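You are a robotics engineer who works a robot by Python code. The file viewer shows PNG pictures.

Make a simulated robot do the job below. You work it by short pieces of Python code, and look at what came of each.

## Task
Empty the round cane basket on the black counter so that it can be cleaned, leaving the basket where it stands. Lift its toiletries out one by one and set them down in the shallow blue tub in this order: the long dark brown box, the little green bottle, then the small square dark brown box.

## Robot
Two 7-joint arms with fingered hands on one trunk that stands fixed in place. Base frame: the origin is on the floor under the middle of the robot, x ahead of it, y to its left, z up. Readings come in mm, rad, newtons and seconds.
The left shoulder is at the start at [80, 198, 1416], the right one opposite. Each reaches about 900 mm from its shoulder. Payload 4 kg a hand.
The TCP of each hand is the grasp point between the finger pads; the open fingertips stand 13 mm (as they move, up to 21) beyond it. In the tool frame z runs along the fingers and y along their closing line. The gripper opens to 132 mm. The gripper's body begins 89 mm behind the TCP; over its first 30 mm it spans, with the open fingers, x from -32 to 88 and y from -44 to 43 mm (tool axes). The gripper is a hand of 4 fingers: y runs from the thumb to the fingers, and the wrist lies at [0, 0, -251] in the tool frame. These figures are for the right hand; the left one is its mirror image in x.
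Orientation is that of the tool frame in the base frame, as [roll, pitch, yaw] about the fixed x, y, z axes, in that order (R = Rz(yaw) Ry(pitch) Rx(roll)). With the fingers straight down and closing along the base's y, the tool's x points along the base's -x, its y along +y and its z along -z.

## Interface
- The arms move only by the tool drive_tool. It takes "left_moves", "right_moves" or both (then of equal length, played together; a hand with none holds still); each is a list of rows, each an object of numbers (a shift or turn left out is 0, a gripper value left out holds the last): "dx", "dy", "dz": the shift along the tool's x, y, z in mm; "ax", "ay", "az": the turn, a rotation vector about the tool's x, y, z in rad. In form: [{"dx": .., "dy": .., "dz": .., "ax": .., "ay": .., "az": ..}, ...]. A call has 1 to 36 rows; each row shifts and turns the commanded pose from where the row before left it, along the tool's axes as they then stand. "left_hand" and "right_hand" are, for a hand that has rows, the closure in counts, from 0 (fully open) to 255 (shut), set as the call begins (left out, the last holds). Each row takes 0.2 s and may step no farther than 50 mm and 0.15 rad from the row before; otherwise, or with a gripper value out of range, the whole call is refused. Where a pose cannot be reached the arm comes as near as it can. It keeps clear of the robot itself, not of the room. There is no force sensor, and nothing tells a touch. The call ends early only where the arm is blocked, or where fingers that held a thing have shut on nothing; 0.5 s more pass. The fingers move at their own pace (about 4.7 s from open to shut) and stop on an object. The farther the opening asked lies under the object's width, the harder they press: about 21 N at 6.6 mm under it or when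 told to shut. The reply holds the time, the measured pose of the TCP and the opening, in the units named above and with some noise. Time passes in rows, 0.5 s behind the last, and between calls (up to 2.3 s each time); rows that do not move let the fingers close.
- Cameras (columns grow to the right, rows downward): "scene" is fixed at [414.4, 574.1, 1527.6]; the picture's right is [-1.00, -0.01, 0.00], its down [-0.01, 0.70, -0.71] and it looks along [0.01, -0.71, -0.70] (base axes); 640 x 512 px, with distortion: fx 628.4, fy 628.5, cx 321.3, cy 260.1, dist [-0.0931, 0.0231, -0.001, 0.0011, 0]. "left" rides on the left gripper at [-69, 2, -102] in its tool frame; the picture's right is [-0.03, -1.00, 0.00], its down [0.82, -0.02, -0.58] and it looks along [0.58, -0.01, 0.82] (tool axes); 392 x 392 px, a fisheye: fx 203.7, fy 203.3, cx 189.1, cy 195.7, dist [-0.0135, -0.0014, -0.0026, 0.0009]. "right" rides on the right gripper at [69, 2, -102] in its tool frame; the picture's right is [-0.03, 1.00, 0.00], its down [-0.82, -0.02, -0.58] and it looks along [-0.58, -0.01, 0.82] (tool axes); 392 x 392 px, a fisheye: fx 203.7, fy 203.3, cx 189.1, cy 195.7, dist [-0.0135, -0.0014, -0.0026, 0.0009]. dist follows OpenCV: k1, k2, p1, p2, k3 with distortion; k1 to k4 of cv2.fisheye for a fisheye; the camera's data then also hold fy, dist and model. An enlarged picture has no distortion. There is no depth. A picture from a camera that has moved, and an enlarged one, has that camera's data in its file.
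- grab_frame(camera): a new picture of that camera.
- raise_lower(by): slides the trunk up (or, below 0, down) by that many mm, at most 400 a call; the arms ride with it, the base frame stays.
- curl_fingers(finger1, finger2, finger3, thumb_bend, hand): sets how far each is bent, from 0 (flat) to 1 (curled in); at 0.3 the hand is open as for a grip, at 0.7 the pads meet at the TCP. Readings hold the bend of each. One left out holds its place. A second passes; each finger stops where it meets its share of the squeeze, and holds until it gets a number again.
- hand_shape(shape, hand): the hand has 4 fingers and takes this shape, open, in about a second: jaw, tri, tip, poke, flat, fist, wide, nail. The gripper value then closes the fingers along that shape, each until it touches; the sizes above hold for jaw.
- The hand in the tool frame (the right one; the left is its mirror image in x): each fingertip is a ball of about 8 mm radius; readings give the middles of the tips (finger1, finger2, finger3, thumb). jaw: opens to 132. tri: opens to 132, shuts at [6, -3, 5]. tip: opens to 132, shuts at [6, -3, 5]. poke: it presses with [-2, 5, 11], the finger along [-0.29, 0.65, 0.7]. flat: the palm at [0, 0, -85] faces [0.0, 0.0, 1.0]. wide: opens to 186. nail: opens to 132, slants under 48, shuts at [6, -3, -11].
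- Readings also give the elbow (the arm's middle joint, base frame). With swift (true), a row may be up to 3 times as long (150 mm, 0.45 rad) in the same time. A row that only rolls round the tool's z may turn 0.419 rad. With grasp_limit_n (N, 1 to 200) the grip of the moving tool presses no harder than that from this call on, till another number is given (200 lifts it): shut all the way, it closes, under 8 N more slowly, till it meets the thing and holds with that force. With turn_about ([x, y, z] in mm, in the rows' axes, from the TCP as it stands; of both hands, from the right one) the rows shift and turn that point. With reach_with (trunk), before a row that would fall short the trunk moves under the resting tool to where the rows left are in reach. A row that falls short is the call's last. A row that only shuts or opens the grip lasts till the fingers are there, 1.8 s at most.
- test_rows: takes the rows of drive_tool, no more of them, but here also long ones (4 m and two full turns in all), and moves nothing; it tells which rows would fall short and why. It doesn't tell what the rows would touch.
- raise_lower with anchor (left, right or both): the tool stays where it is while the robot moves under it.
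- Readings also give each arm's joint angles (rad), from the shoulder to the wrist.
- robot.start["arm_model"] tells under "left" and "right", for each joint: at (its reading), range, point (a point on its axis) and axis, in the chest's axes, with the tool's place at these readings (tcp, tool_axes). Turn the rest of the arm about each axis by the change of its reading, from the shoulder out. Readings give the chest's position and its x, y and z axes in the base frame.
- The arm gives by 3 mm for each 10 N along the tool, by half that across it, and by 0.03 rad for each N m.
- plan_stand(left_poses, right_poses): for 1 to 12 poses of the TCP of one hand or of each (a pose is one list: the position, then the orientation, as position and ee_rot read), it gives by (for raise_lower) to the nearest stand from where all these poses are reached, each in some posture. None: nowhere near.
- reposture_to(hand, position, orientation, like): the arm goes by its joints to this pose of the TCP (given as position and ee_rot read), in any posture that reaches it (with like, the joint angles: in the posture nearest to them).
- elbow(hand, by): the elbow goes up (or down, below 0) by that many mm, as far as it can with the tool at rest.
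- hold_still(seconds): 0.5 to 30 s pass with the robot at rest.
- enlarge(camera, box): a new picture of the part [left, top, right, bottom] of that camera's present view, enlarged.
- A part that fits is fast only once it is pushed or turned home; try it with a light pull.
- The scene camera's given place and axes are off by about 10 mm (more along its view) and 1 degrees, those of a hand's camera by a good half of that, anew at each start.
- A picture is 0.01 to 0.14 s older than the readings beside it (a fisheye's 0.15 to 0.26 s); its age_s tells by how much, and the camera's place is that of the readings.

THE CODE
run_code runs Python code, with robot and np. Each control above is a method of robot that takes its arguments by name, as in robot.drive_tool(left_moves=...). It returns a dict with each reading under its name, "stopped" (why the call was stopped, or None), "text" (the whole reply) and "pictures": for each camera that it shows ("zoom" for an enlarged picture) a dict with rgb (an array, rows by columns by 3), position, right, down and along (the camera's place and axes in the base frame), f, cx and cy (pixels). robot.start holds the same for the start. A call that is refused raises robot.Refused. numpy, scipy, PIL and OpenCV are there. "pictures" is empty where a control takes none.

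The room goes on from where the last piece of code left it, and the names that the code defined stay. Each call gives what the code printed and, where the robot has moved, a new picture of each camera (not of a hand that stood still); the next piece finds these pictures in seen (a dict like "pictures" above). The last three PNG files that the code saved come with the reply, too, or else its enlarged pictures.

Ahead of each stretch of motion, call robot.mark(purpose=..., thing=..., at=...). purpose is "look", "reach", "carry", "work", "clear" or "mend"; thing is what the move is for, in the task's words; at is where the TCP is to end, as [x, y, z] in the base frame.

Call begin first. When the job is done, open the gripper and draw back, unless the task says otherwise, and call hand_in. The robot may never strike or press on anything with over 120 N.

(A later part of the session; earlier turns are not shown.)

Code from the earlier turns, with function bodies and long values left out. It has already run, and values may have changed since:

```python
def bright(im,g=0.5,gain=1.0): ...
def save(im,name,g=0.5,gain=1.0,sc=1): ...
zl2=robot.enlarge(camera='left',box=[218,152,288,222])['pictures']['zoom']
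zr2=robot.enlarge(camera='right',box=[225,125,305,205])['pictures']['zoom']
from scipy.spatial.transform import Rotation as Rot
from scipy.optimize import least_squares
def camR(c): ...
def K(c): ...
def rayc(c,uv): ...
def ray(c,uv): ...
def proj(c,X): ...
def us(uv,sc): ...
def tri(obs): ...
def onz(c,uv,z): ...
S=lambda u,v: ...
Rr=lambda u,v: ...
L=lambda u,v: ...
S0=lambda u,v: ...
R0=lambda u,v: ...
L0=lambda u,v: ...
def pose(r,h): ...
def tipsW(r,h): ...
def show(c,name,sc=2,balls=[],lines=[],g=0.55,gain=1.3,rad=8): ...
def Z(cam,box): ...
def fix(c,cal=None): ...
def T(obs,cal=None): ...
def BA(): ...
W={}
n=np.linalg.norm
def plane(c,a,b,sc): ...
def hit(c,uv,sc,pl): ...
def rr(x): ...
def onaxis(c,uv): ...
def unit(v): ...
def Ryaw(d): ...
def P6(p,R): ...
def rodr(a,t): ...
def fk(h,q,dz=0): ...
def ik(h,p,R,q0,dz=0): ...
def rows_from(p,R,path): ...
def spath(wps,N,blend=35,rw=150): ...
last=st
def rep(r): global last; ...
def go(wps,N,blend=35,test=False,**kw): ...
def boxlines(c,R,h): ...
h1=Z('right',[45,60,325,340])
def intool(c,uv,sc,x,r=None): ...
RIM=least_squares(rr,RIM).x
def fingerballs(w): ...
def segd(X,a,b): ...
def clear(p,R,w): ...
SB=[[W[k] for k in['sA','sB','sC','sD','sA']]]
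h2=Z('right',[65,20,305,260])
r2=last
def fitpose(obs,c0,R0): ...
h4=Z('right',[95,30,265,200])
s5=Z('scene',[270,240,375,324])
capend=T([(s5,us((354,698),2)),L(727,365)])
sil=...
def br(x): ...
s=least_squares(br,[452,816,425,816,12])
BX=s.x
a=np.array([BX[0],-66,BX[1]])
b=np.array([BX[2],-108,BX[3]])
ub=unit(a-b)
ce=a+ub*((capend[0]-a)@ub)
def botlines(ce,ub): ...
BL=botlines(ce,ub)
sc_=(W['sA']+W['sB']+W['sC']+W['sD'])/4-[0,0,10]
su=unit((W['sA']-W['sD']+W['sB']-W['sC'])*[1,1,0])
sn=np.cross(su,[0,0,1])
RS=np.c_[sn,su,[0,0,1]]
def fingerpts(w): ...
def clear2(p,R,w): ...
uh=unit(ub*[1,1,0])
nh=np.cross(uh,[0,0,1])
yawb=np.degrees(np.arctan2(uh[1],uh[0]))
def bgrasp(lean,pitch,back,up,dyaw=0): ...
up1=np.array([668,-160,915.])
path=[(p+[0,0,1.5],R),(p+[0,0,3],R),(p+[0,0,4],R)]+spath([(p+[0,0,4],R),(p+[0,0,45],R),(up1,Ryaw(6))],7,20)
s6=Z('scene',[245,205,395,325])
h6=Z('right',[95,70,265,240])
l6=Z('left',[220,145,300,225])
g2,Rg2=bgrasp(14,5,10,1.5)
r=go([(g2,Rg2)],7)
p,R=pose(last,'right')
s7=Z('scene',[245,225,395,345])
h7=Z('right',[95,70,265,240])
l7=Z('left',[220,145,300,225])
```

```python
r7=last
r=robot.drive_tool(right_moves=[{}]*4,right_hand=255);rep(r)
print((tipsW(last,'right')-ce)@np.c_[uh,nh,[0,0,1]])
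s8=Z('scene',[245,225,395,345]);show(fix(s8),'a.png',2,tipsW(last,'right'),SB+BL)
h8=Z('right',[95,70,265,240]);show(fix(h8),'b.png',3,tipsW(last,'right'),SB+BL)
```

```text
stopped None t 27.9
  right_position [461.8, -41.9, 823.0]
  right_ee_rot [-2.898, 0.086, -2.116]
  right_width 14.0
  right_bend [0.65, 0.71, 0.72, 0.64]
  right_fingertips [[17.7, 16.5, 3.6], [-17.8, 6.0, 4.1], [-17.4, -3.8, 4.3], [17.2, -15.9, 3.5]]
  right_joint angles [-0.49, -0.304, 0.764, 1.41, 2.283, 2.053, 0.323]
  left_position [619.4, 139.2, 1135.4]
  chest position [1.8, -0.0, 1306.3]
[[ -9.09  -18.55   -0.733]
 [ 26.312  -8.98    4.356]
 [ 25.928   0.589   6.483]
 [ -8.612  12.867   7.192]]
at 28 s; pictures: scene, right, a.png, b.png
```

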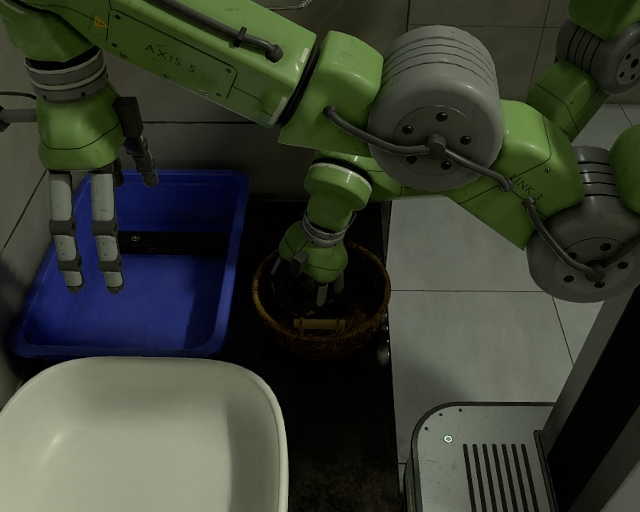

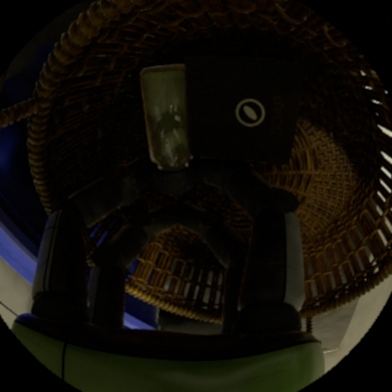

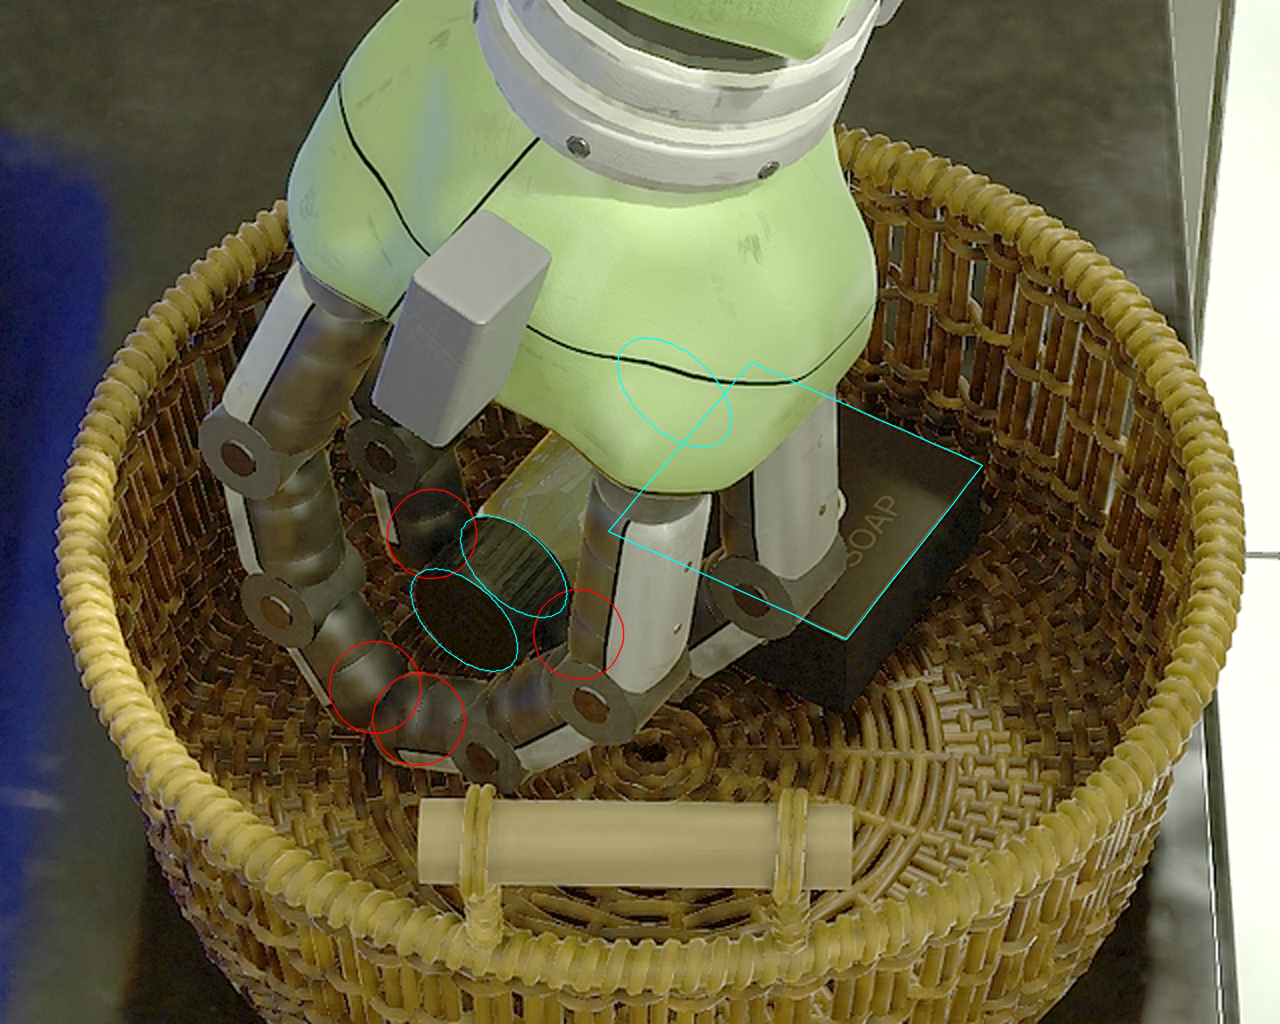

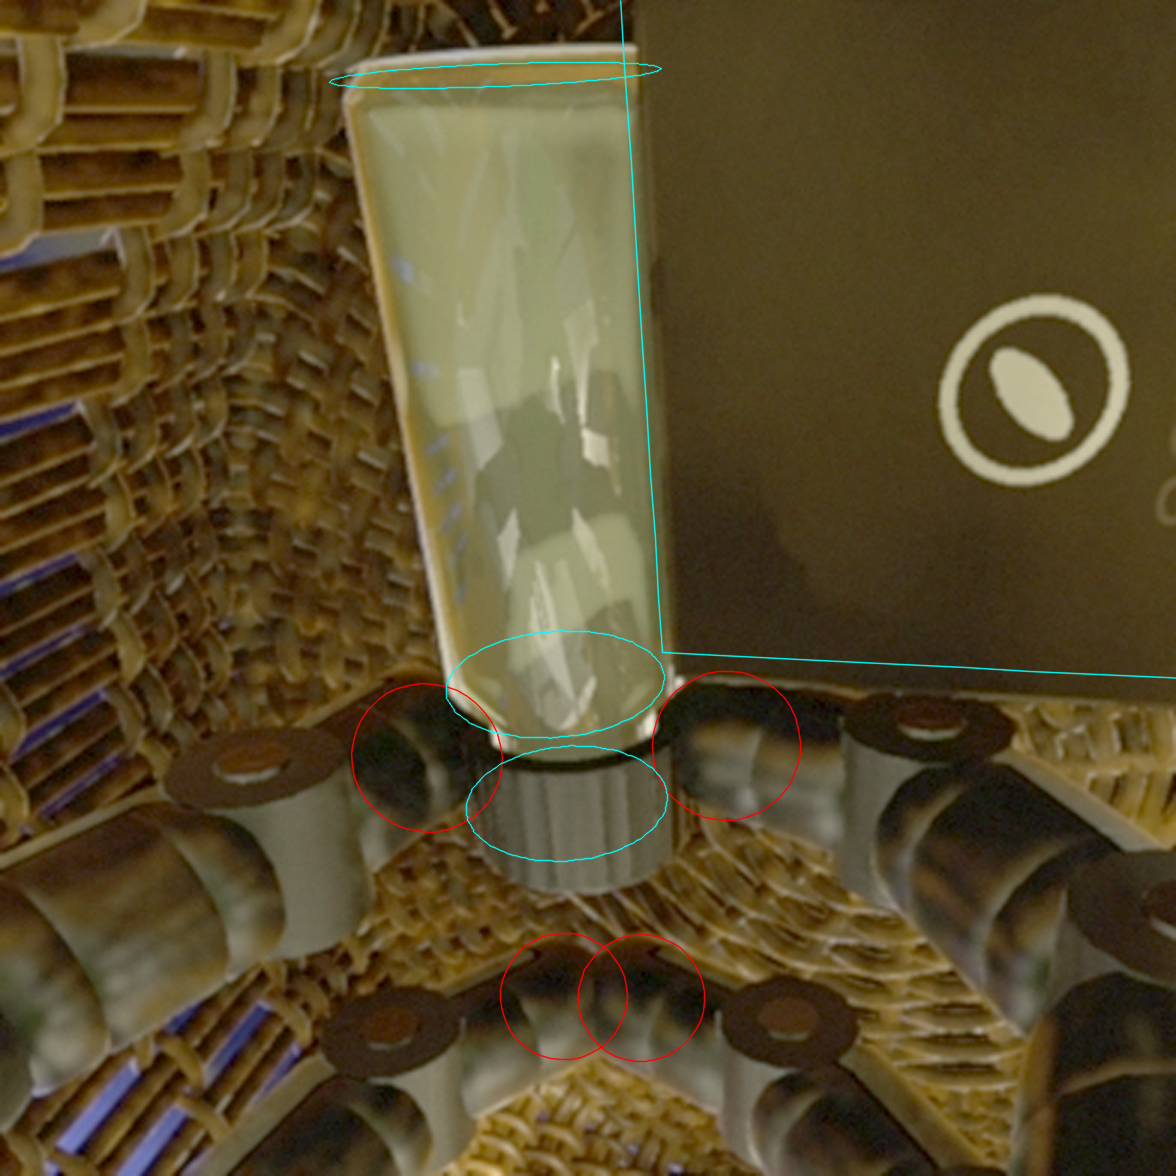

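```python
r8=last
p,R=pose(last,'right');ce_t=(ce-p)@R;ub_t=ub@R
robot.mark(purpose='carry',thing='little green bottle',at=[680,-55,825])
r=go([(p+[0,0,32]+6*uh,R)],7)
p,R=pose(last,'right');BL9=botlines(p+R@ce_t,R@ub_t)
s9=Z('scene',[245,215,395,335]);show(fix(s9),'a.png',2,tipsW(last,'right'),SB+BL9)
h9=Z('right',[95,70,265,240]);show(fix(h9),'b.png',3,tipsW(last,'right'),SB+BL9)
```

```text
stopped None t 29.7
  right_position [465.7, -38.2, 854.3]
  right_ee_rot [-2.89, 0.078, -2.116]
  right_width 14.0
  right_bend [0.65, 0.71, 0.72, 0.64]
  right_fingertips [[17.7, 16.5, 3.6], [-17.8, 6.0, 4.1], [-17.4, -3.8, 4.3], [17.2, -15.9, 3.5]]
  right_joint angles [-0.501, -0.305, 0.845, 1.405, 2.203, 2.171, 0.248]
  left_position [619.7, 139.0, 1135.3]
  chest position [4.3, 0.8, 1306.8]
at 30 s; pictures: scene, right, a.png, b.png
```

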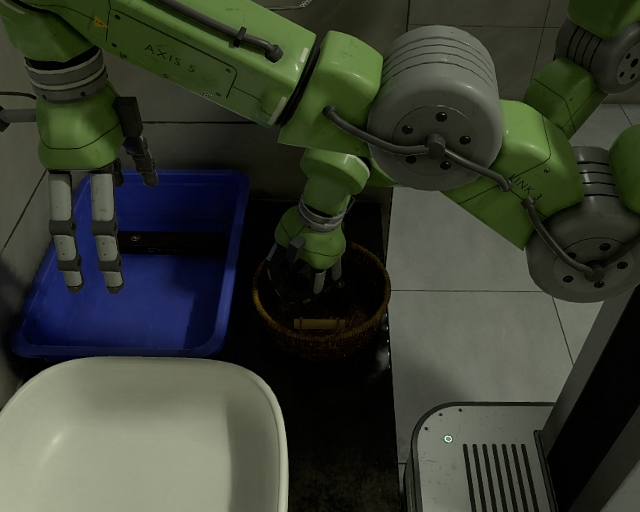

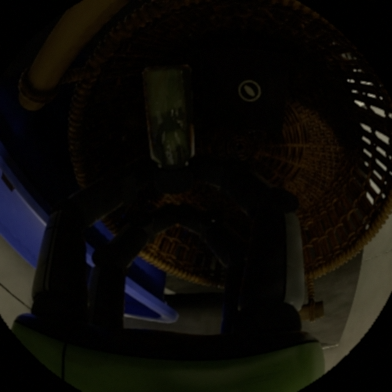

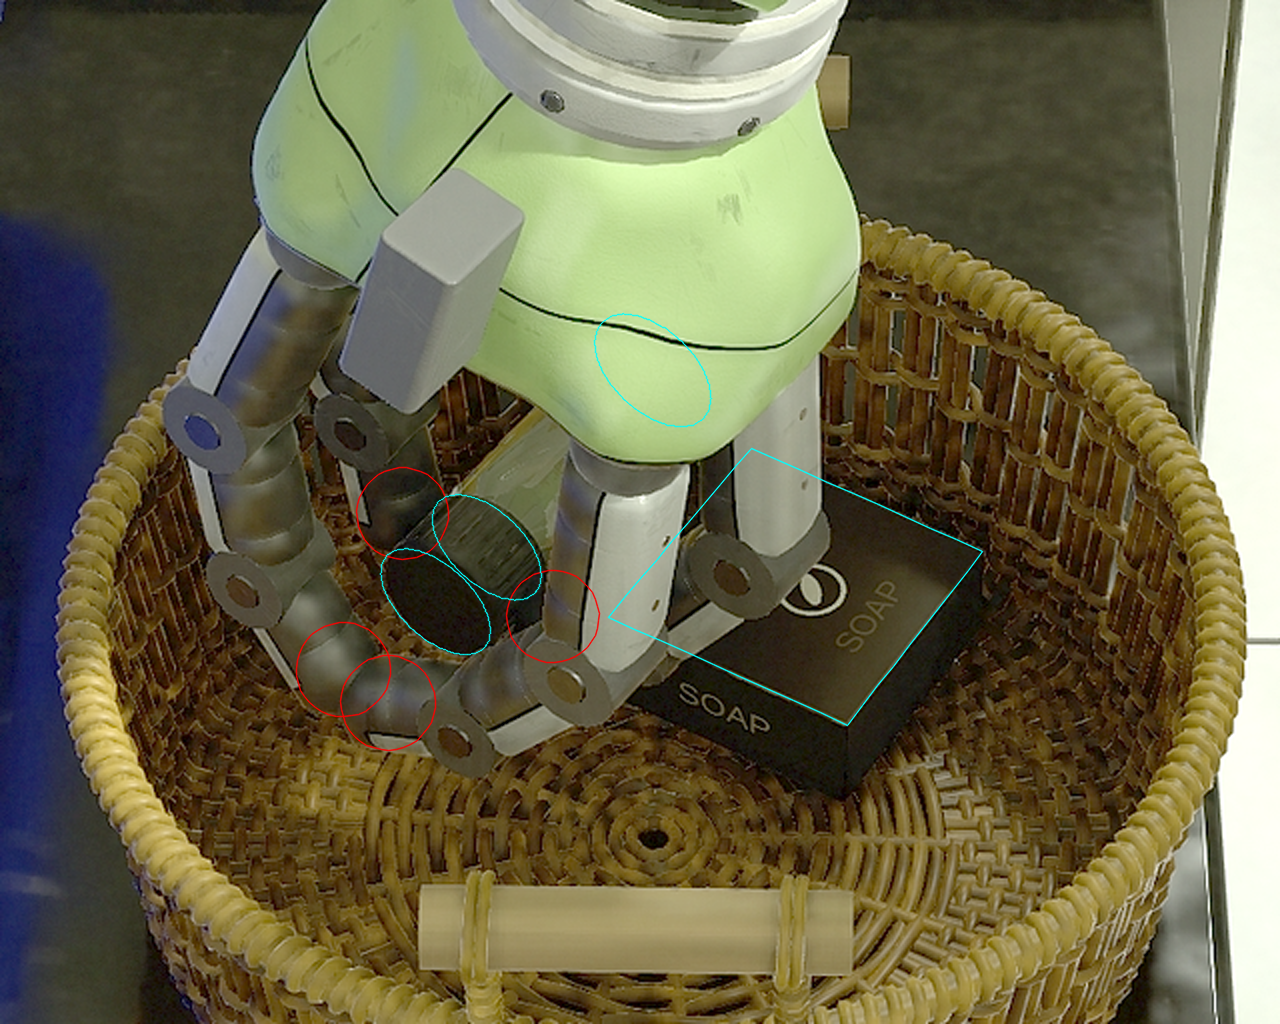

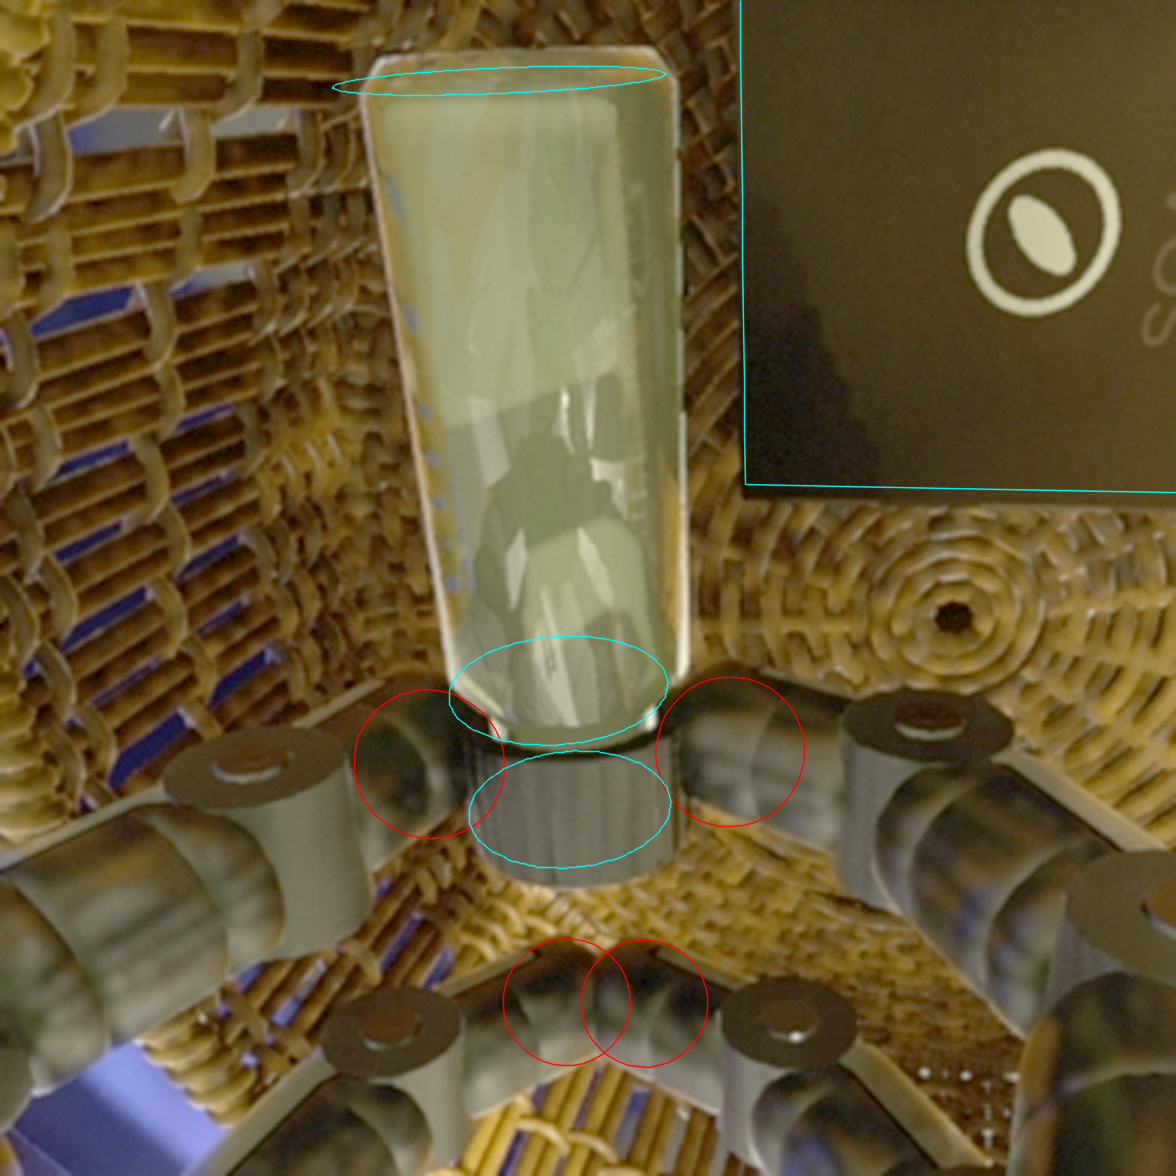

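```python
p,R=pose(last,'right')
_,Rp2=bgrasp(5,4,10,0);pl2=np.array([683,-62,825.])
wp2=[(p+[-3,2,92],R),(np.r_[pl2[:2]+[-5,0],945],Rp2),(pl2+[0,0,20],Rp2)]
go(wp2[:2]+[(pl2-[0,0,3],Rp2)],20,test=True)
robot.mark(purpose='carry',thing='little green bottle',at=pl2.tolist())
r=go(wp2,20,blend=40);r10=last
p,R=pose(last,'right');BL9=botlines(p+R@ce_t,R@ub_t)
s10=Z('scene',[105,215,235,319]);show(fix(s10),'a.png',2,tipsW(last,'right'),BL9)
h10=Z('right',[95,70,265,240]);show(fix(h10),'b.png',3,tipsW(last,'right'),BL9)
l10=Z('left',[250,45,340,135]);show(fix(l10),'c.png',3,tipsW(last,'right'),BL9)
```

```text
every row is in reach
right fingertips at the last pose, as now bent (base frame): [[659.0, -68.0, 817.0], [687.0, -43.0, 819.0], [695.0, -48.0, 820.0], [687.0, -85.0, 819.0]]
stopped None t 34.9
  right_position [681.1, -61.6, 844.5]
  right_ee_rot [-3.054, 0.071, -2.126]
  right_width 14.0
  right_bend [0.65, 0.71, 0.72, 0.64]
  right_fingertips [[17.7, 16.5, 3.6], [-17.8, 6.0, 4.1], [-17.4, -3.8, 4.3], [17.2, -15.9, 3.5]]
  right_joint angles [-0.227, 0.775, 0.227, 0.592, 2.574, 1.782, 0.232]
  left_position [619.9, 139.1, 1135.3]
  chest position [4.2, -0.2, 1306.7]
at 35 s; pictures: scene, right, a.png, b.png, c.png
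```

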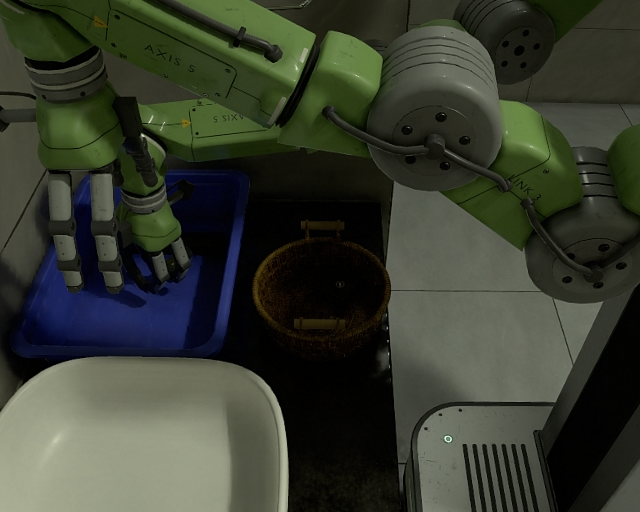

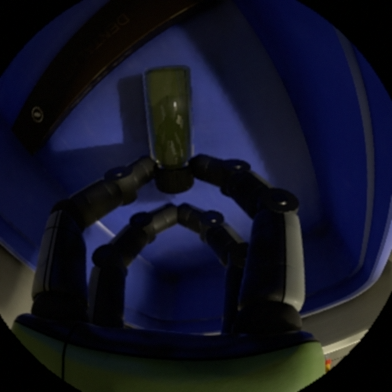

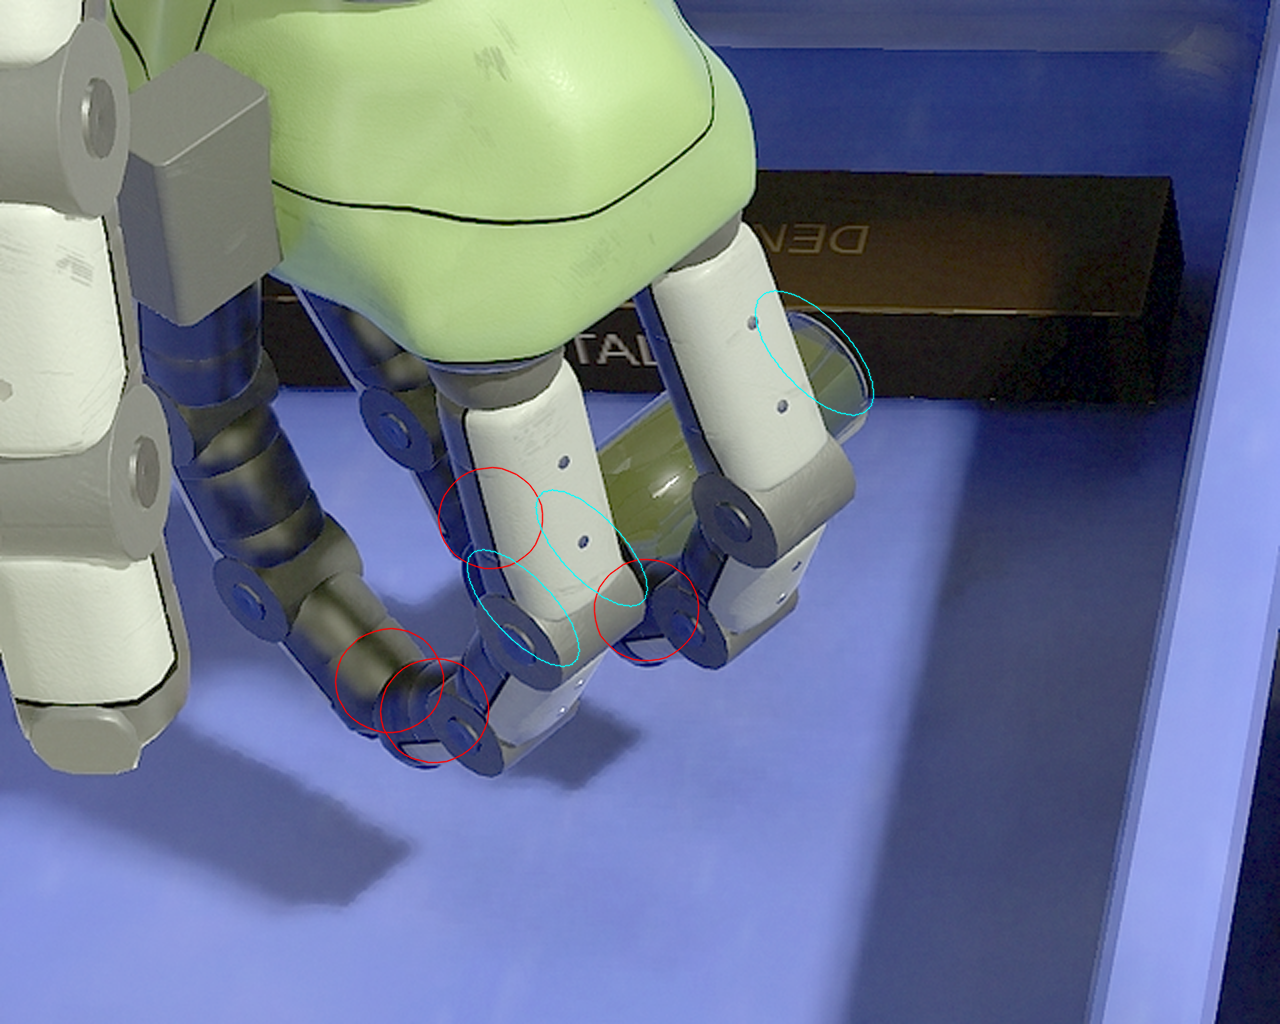

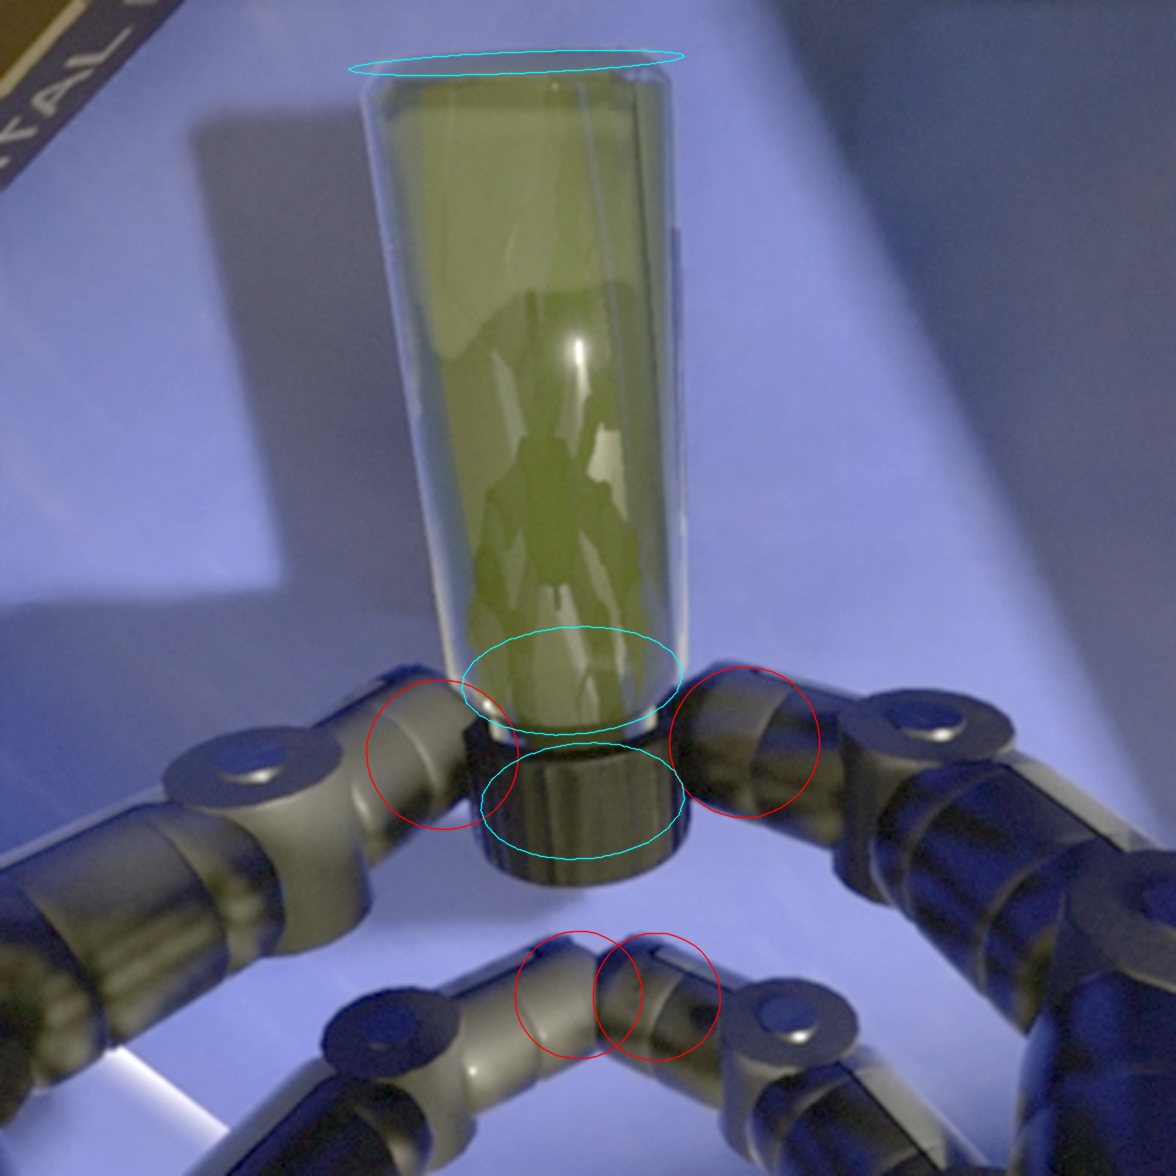

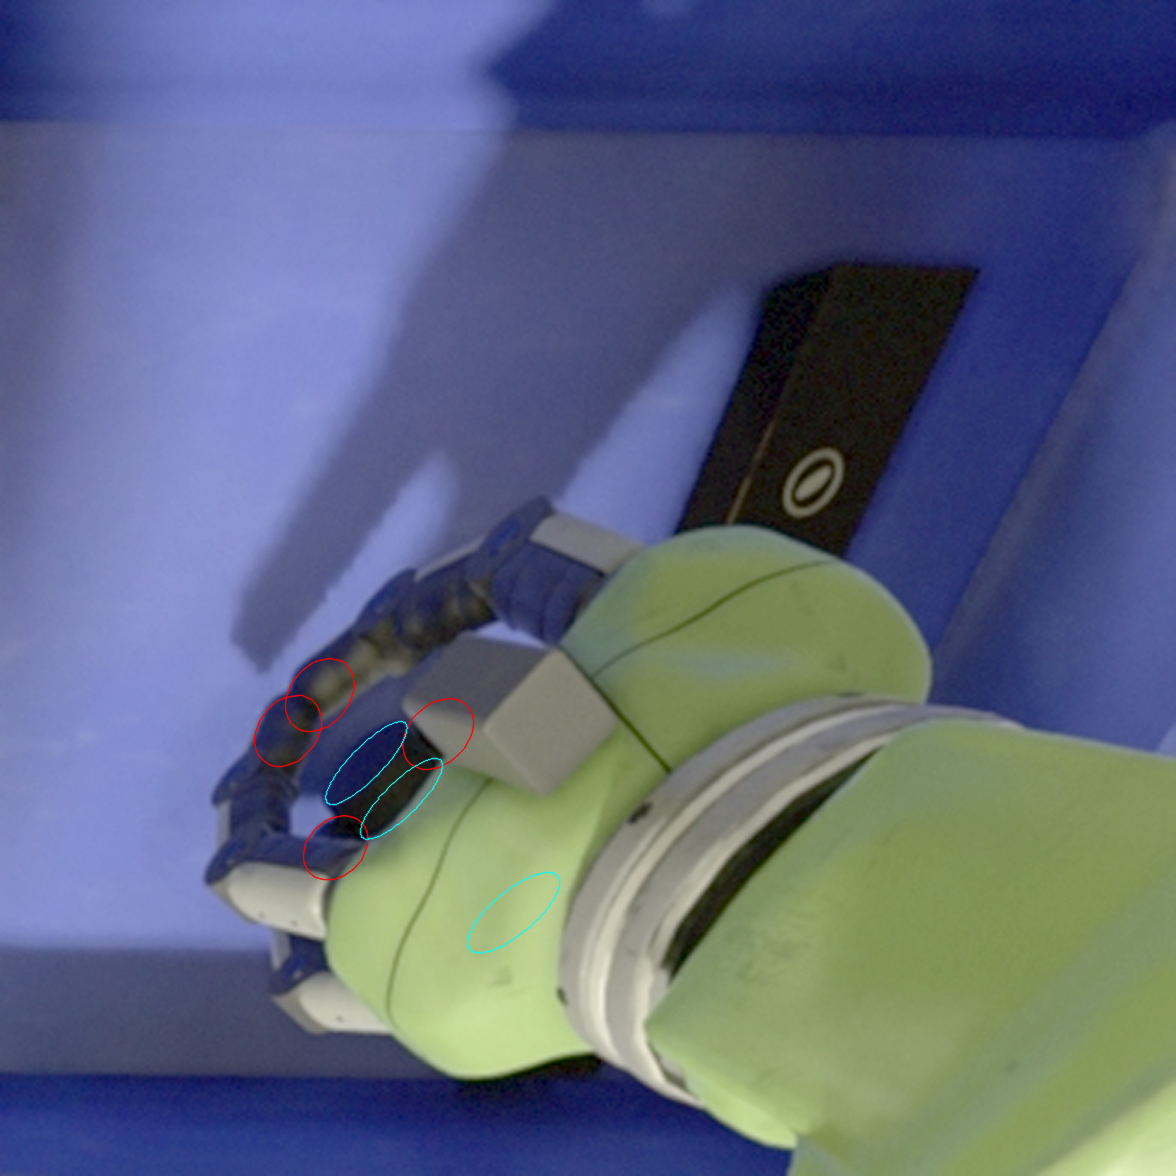

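```python
hf=seen['right'];hf['name']='right'
lg=T([(hf,(37.3,114.3)),(l10,us((813,483),3))]);print(lg)
print('near corners at y edge',[onz(fix(s10),us(uv,2),lg[0][2]) for uv in[(1143,314),(1171,177)]])
p,R=pose(last,'right');print('cap end',p+R@ce_t,ce_t)
yaws=np.degrees(np.arctan2(su[1],su[0]))
def sgrasp(lean,pitch,du,dn,up,flip=False):
    R=Rot.from_rotvec(-su*np.radians(lean)).as_matrix()@Rot.from_rotvec(sn*np.radians(pitch)).as_matrix()@Ryaw(yaws)
    return sc_+su*du+sn*dn+[0,0,up]-R@[0,0,5],R
print('centre rel soap',(np.r_[RIM[:2],814]-sc_)@RS)
for lean in(0,-2):
  for pitch in(0,-10,-15,-20):
    for du in (2,4):
      p,R=sgrasp(lean,pitch,du,0,3);c=clear2(p,R,56);print(lean,pitch,du,{k:v.round().tolist() for k,v in c.items()})
```

```text
(array([ 741.01 , -169.977,  824.32 ]), array([0.389, 0.389]))
near corners at y edge [array([ 592.686, -150.475,  824.32 ]), array([ 592.442, -184.483,  824.32 ])]
cap end [678.707 -69.981 835.926] [ 8.971 -1.679  8.135]
centre rel soap [ 0.411 48.461 -0.212]
0 0 2 {'f1': [-5.0, 49.0, 3.0, 6.0], 'f2': [18.0, 73.0, 3.0, 6.0], 'f3': [18.0, 30.0, 3.0, 6.0], 'th': [-4.0, 1.0, 3.0, 6.0], 'cam': [61.0, 29.0, 110.0, 121.0]}
0 0 4 {'f1': [-4.0, 50.0, 3.0, 6.0], 'f2': [18.0, 74.0, 3.0, 6.0], 'f3': [19.0, 31.0, 3.0, 6.0], 'th': [-4.0, 3.0, 3.0, 6.0], 'cam': [60.0, 28.0, 110.0, 121.0]}
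0 -10 2 {'f1': [-1.0, 59.0, 3.0, 9.0], 'f2': [21.0, 70.0, 3.0, 3.0], 'f3': [22.0, 39.0, 3.0, 3.0], 'th': [-1.0, 10.0, 3.0, 9.0], 'cam': [67.0, 34.0, 114.0, 132.0]}
0 -10 4 {'f1': [0.0, 61.0, 3.0, 9.0], 'f2': [22.0, 68.0, 3.0, 3.0], 'f3': [23.0, 40.0, 3.0, 3.0], 'th': [1.0, 11.0, 3.0, 9.0], 'cam': [67.0, 34.0, 114.0, 132.0]}
0 -15 2 {'f1': [0.0, 65.0, 3.0, 10.0], 'f2': [22.0, 63.0, 3.0, 1.0], 'f3': [23.0, 43.0, 3.0, 1.0], 'th': [1.0, 13.0, 3.0, 10.0], 'cam': [72.0, 39.0, 117.0, 136.0]}
0 -15 4 {'f1': [2.0, 66.0, 3.0, 10.0], 'f2': [23.0, 62.0, 3.0, 1.0], 'f3': [24.0, 45.0, 3.0, 1.0], 'th': [2.0, 14.0, 3.0, 10.0], 'cam': [72.0, 39.0, 116.0, 136.0]}
0 -20 2 {'f1': [2.0, 70.0, 3.0, 12.0], 'f2': [22.0, 57.0, 3.0, -0.0], 'f3': [23.0, 48.0, 3.0, -0.0], 'th': [3.0, 16.0, 3.0, 12.0], 'cam': [76.0, 45.0, 119.0, 139.0]}
0 -20 4 {'f1': [4.0, 71.0, 3.0, 12.0], 'f2': [23.0, 55.0, 3.0, -0.0], 'f3': [24.0, 50.0, 3.0, -0.0], 'th': [4.0, 17.0, 3.0, 12.0], 'cam': [77.0, 46.0, 119.0, 139.0]}
-2 0 2 {'f1': [-4.0, 46.0, 3.0, 7.0], 'f2': [19.0, 71.0, 3.0, 7.0], 'f3': [16.0, 30.0, 3.0, 4.0], 'th': [-7.0, -0.0, 3.0, 4.0], 'cam': [60.0, 28.0, 110.0, 120.0]}
-2 0 4 {'f1': [-2.0, 47.0, 3.0, 7.0], 'f2': [20.0, 73.0, 3.0, 7.0], 'f3': [17.0, 31.0, 3.0, 4.0], 'th': [-5.0, 1.0, 3.0, 4.0], 'cam': [60.0, 27.0, 109.0, 120.0]}
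-2 -10 2 {'f1': [-1.0, 57.0, 3.0, 10.0], 'f2': [22.0, 71.0, 3.0, 4.0], 'f3': [20.0, 39.0, 3.0, 1.0], 'th': [-2.0, 10.0, 3.0, 8.0], 'cam': [67.0, 33.0, 114.0, 131.0]}
-2 -10 4 {'f1': [1.0, 59.0, 3.0, 10.0], 'f2': [23.0, 69.0, 3.0, 4.0], 'f3': [21.0, 41.0, 3.0, 1.0], 'th': [-0.0, 11.0, 3.0, 8.0], 'cam': [67.0, 33.0, 114.0, 131.0]}
-2 -15 2 {'f1': [1.0, 63.0, 3.0, 12.0], 'f2': [23.0, 65.0, 4.0, 2.0], 'f3': [22.0, 44.0, 3.0, -0.0], 'th': [0.0, 13.0, 4.0, 9.0], 'cam': [71.0, 38.0, 116.0, 136.0]}
-2 -15 4 {'f1': [3.0, 64.0, 3.0, 12.0], 'f2': [24.0, 63.0, 4.0, 2.0], 'f3': [22.0, 45.0, 3.0, -0.0], 'th': [2.0, 15.0, 4.0, 9.0], 'cam': [71.0, 38.0, 116.0, 136.0]}
-2 -20 2 {'f1': [3.0, 68.0, 3.0, 13.0], 'f2': [23.0, 59.0, 4.0, 1.0], 'f3': [22.0, 49.0, 3.0, -2.0], 'th': [2.0, 16.0, 4.0, 11.0], 'cam': [76.0, 44.0, 118.0, 139.0]}
-2 -20 4 {'f1': [5.0, 70.0, 3.0, 13.0], 'f2': [24.0, 57.0, 4.0, 1.0], 'f3': [23.0, 50.0, 3.0, -2.0], 'th': [3.0, 18.0, 4.0, 11.0], 'cam': [76.0, 45.0, 118.0, 139.0]}
at 35 s; pictures: none, as the robot has not moved
```

```python
p,R=pose(last,'right')
r=go([(p+[0,0,-20],R)],6);r11=last
p,R=pose(last,'right');BL9=botlines(p+R@ce_t,R@ub_t)
s11=Z('scene',[105,215,235,319]);show(fix(s11),'a.png',2,tipsW(last,'right'),BL9)
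h11=Z('right',[95,70,265,240]);show(fix(h11),'b.png',3,tipsW(last,'right'),BL9)
for pitch in(0,-4):
    p,R=sgrasp(0,pitch,20,0,2.5);c=clear2(p,R,60);print(pitch,p,{k:v.round().tolist() for k,v in c.items()})
```

```text
stopped None t 36.6
  right_position [681.7, -62.5, 824.5]
  right_ee_rot [-3.054, 0.071, -2.126]
  right_width 14.0
  right_bend [0.65, 0.71, 0.72, 0.64]
  right_fingertips [[17.7, 16.5, 3.6], [-17.8, 6.0, 4.1], [-17.4, -3.8, 4.3], [17.2, -15.9, 3.5]]
  right_joint angles [-0.227, 0.824, 0.15, 0.548, 2.618, 1.688, 0.276]
  left_position [621.7, 138.8, 1135.4]
  chest position [4.3, -0.2, 1306.7]
0 [411.462 -55.835 821.712] {'f1': [7.0, 60.0, 5.0, 5.0], 'f2': [24.0, 63.0, 11.0, 5.0], 'f3': [25.0, 44.0, 11.0, 5.0], 'th': [7.0, 16.0, 5.0, 5.0], 'cam': [56.0, 23.0, 104.0, 120.0]}
-4 [411.639 -55.535 821.7  ] {'f1': [9.0, 64.0, 5.0, 6.0], 'f2': [25.0, 60.0, 11.0, 4.0], 'f3': [26.0, 48.0, 11.0, 4.0], 'th': [9.0, 19.0, 5.0, 6.0], 'cam': [61.0, 28.0, 107.0, 125.0]}
at 37 s; pictures: scene, right, a.png, b.png
```

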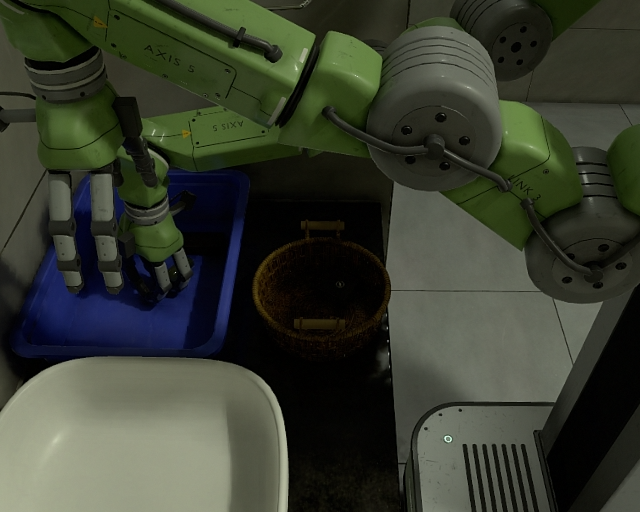

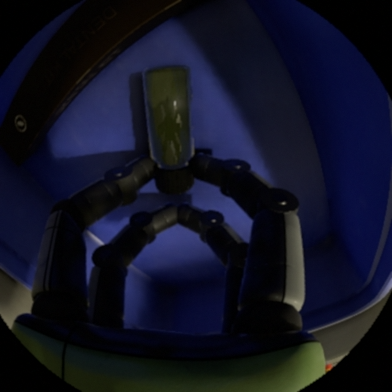

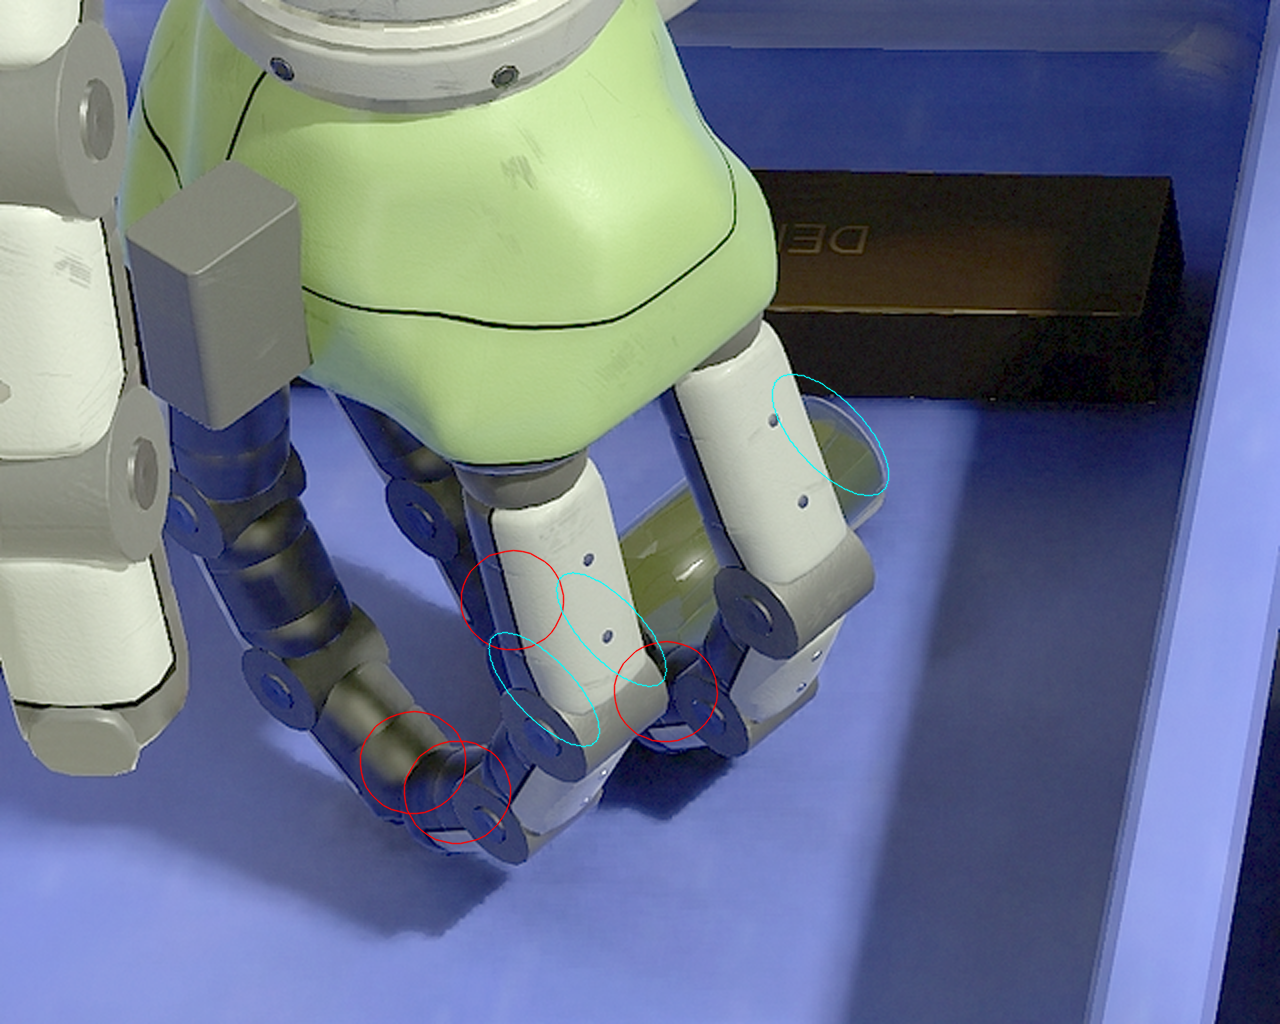

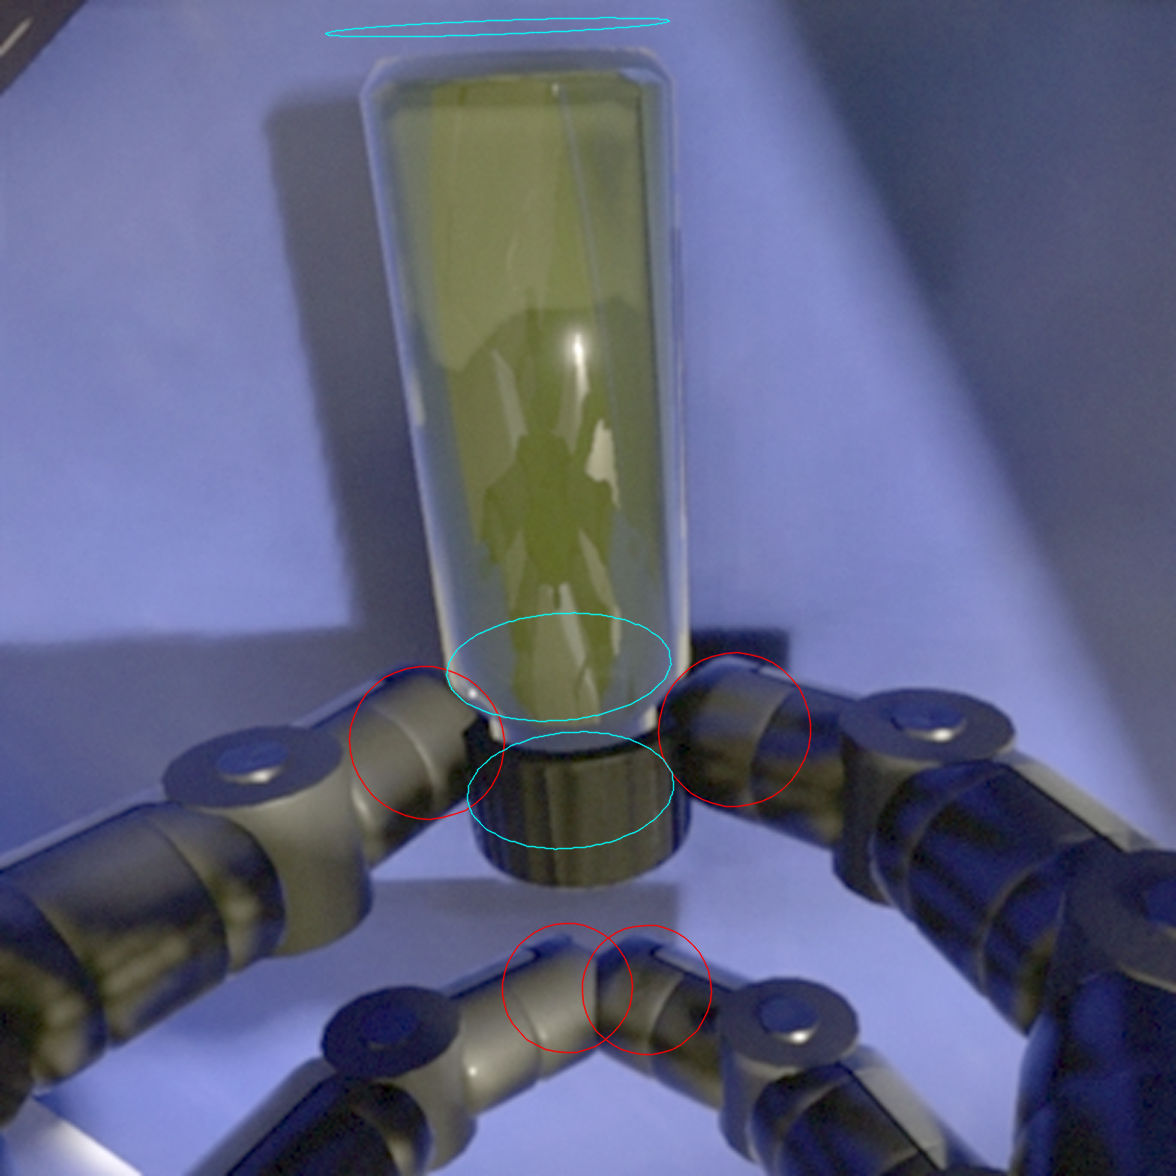

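```python
p,R=pose(last,'right')
up2=np.array([668,-60,918.])
robot.mark(purpose='clear',thing='little green bottle',at=up2.tolist())
p1=p+[0,0,-2]
path=[(p1,R)]*6+spath([(p1,R),(p1+[0,0,45],R),(up2,R)],7,20)
r=robot.drive_tool(right_moves=rows_from(p,R,path),right_hand=139);rep(r)
s12=Z('scene',[105,215,235,319]);show(fix(s12),'c.png',2,[],BL9)
g3,Rg3=sgrasp(0,0,20.5,0,2.5)
if r['stopped'] is None:
    robot.mark(purpose='reach',thing='small square dark brown box',at=g3.tolist())
    wp=[(np.array([580,-58,930.]),R),(g3+[6,4,104],Rg3),(g3+[0,0,35],Rg3)]
    p,R=pose(last,'right');t=robot.test_rows(right_moves=rows_from(p,R,spath([(p,R)]+wp,15)))['text'];print(t)
    if t.startswith('every row'):
        r=go(wp,15);print(P6(g3+[0,0,35],Rg3))
s13=Z('scene',[255,205,405,325]);show(fix(s13),'a.png',2,tipsW(last,'right'),SB)
h13=Z('right',[75,50,295,270]);show(fix(h13),'b.png',3,tipsW(last,'right'),SB)
```

```text
stopped None t 39.5
  right_position [668.6, -59.0, 920.1]
  right_ee_rot [-3.052, 0.073, -2.128]
  right_width 60.3
  right_bend [0.52, 0.52, 0.52, 0.52]
  right_fingertips [[18.2, 37.9, 5.4], [-17.7, 38.0, 5.2], [-17.5, -37.1, 5.0], [17.3, -37.9, 5.5]]
  right_joint angles [-0.237, 0.635, 0.48, 0.707, 2.407, 2.107, 0.073]
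  left_position [621.5, 138.8, 1135.4]
  chest position [3.9, -0.2, 1306.7]
every row is in reach
right fingertips at the last pose, as now bent (base frame): [[370.0, -52.0, 851.0], [388.0, -21.0, 851.0], [452.0, -59.0, 851.0], [435.0, -91.0, 851.0]]
stopped None t 43.7
  right_position [411.4, -55.0, 854.3]
  right_ee_rot [3.136, 0.002, -2.105]
  right_width 60.3
  right_bend [0.52, 0.52, 0.52, 0.52]
  right_fingertips [[18.2, 37.9, 5.4], [-17.7, 38.0, 5.2], [-17.5, -37.1, 5.0], [17.3, -37.9, 5.5]]
  right_joint angles [-0.401, -0.368, 0.948, 1.368, 2.133, 2.538, -0.075]
  left_position [621.3, 138.7, 1135.4]
  chest position [3.3, -0.9, 1307.5]
[411.7161806206228, -55.404734907658195, 856.712227858863, -3.141592653589793, 0.0, -2.105066692964943]
at 44 s; pictures: scene, right, c.png, a.png, b.png
```

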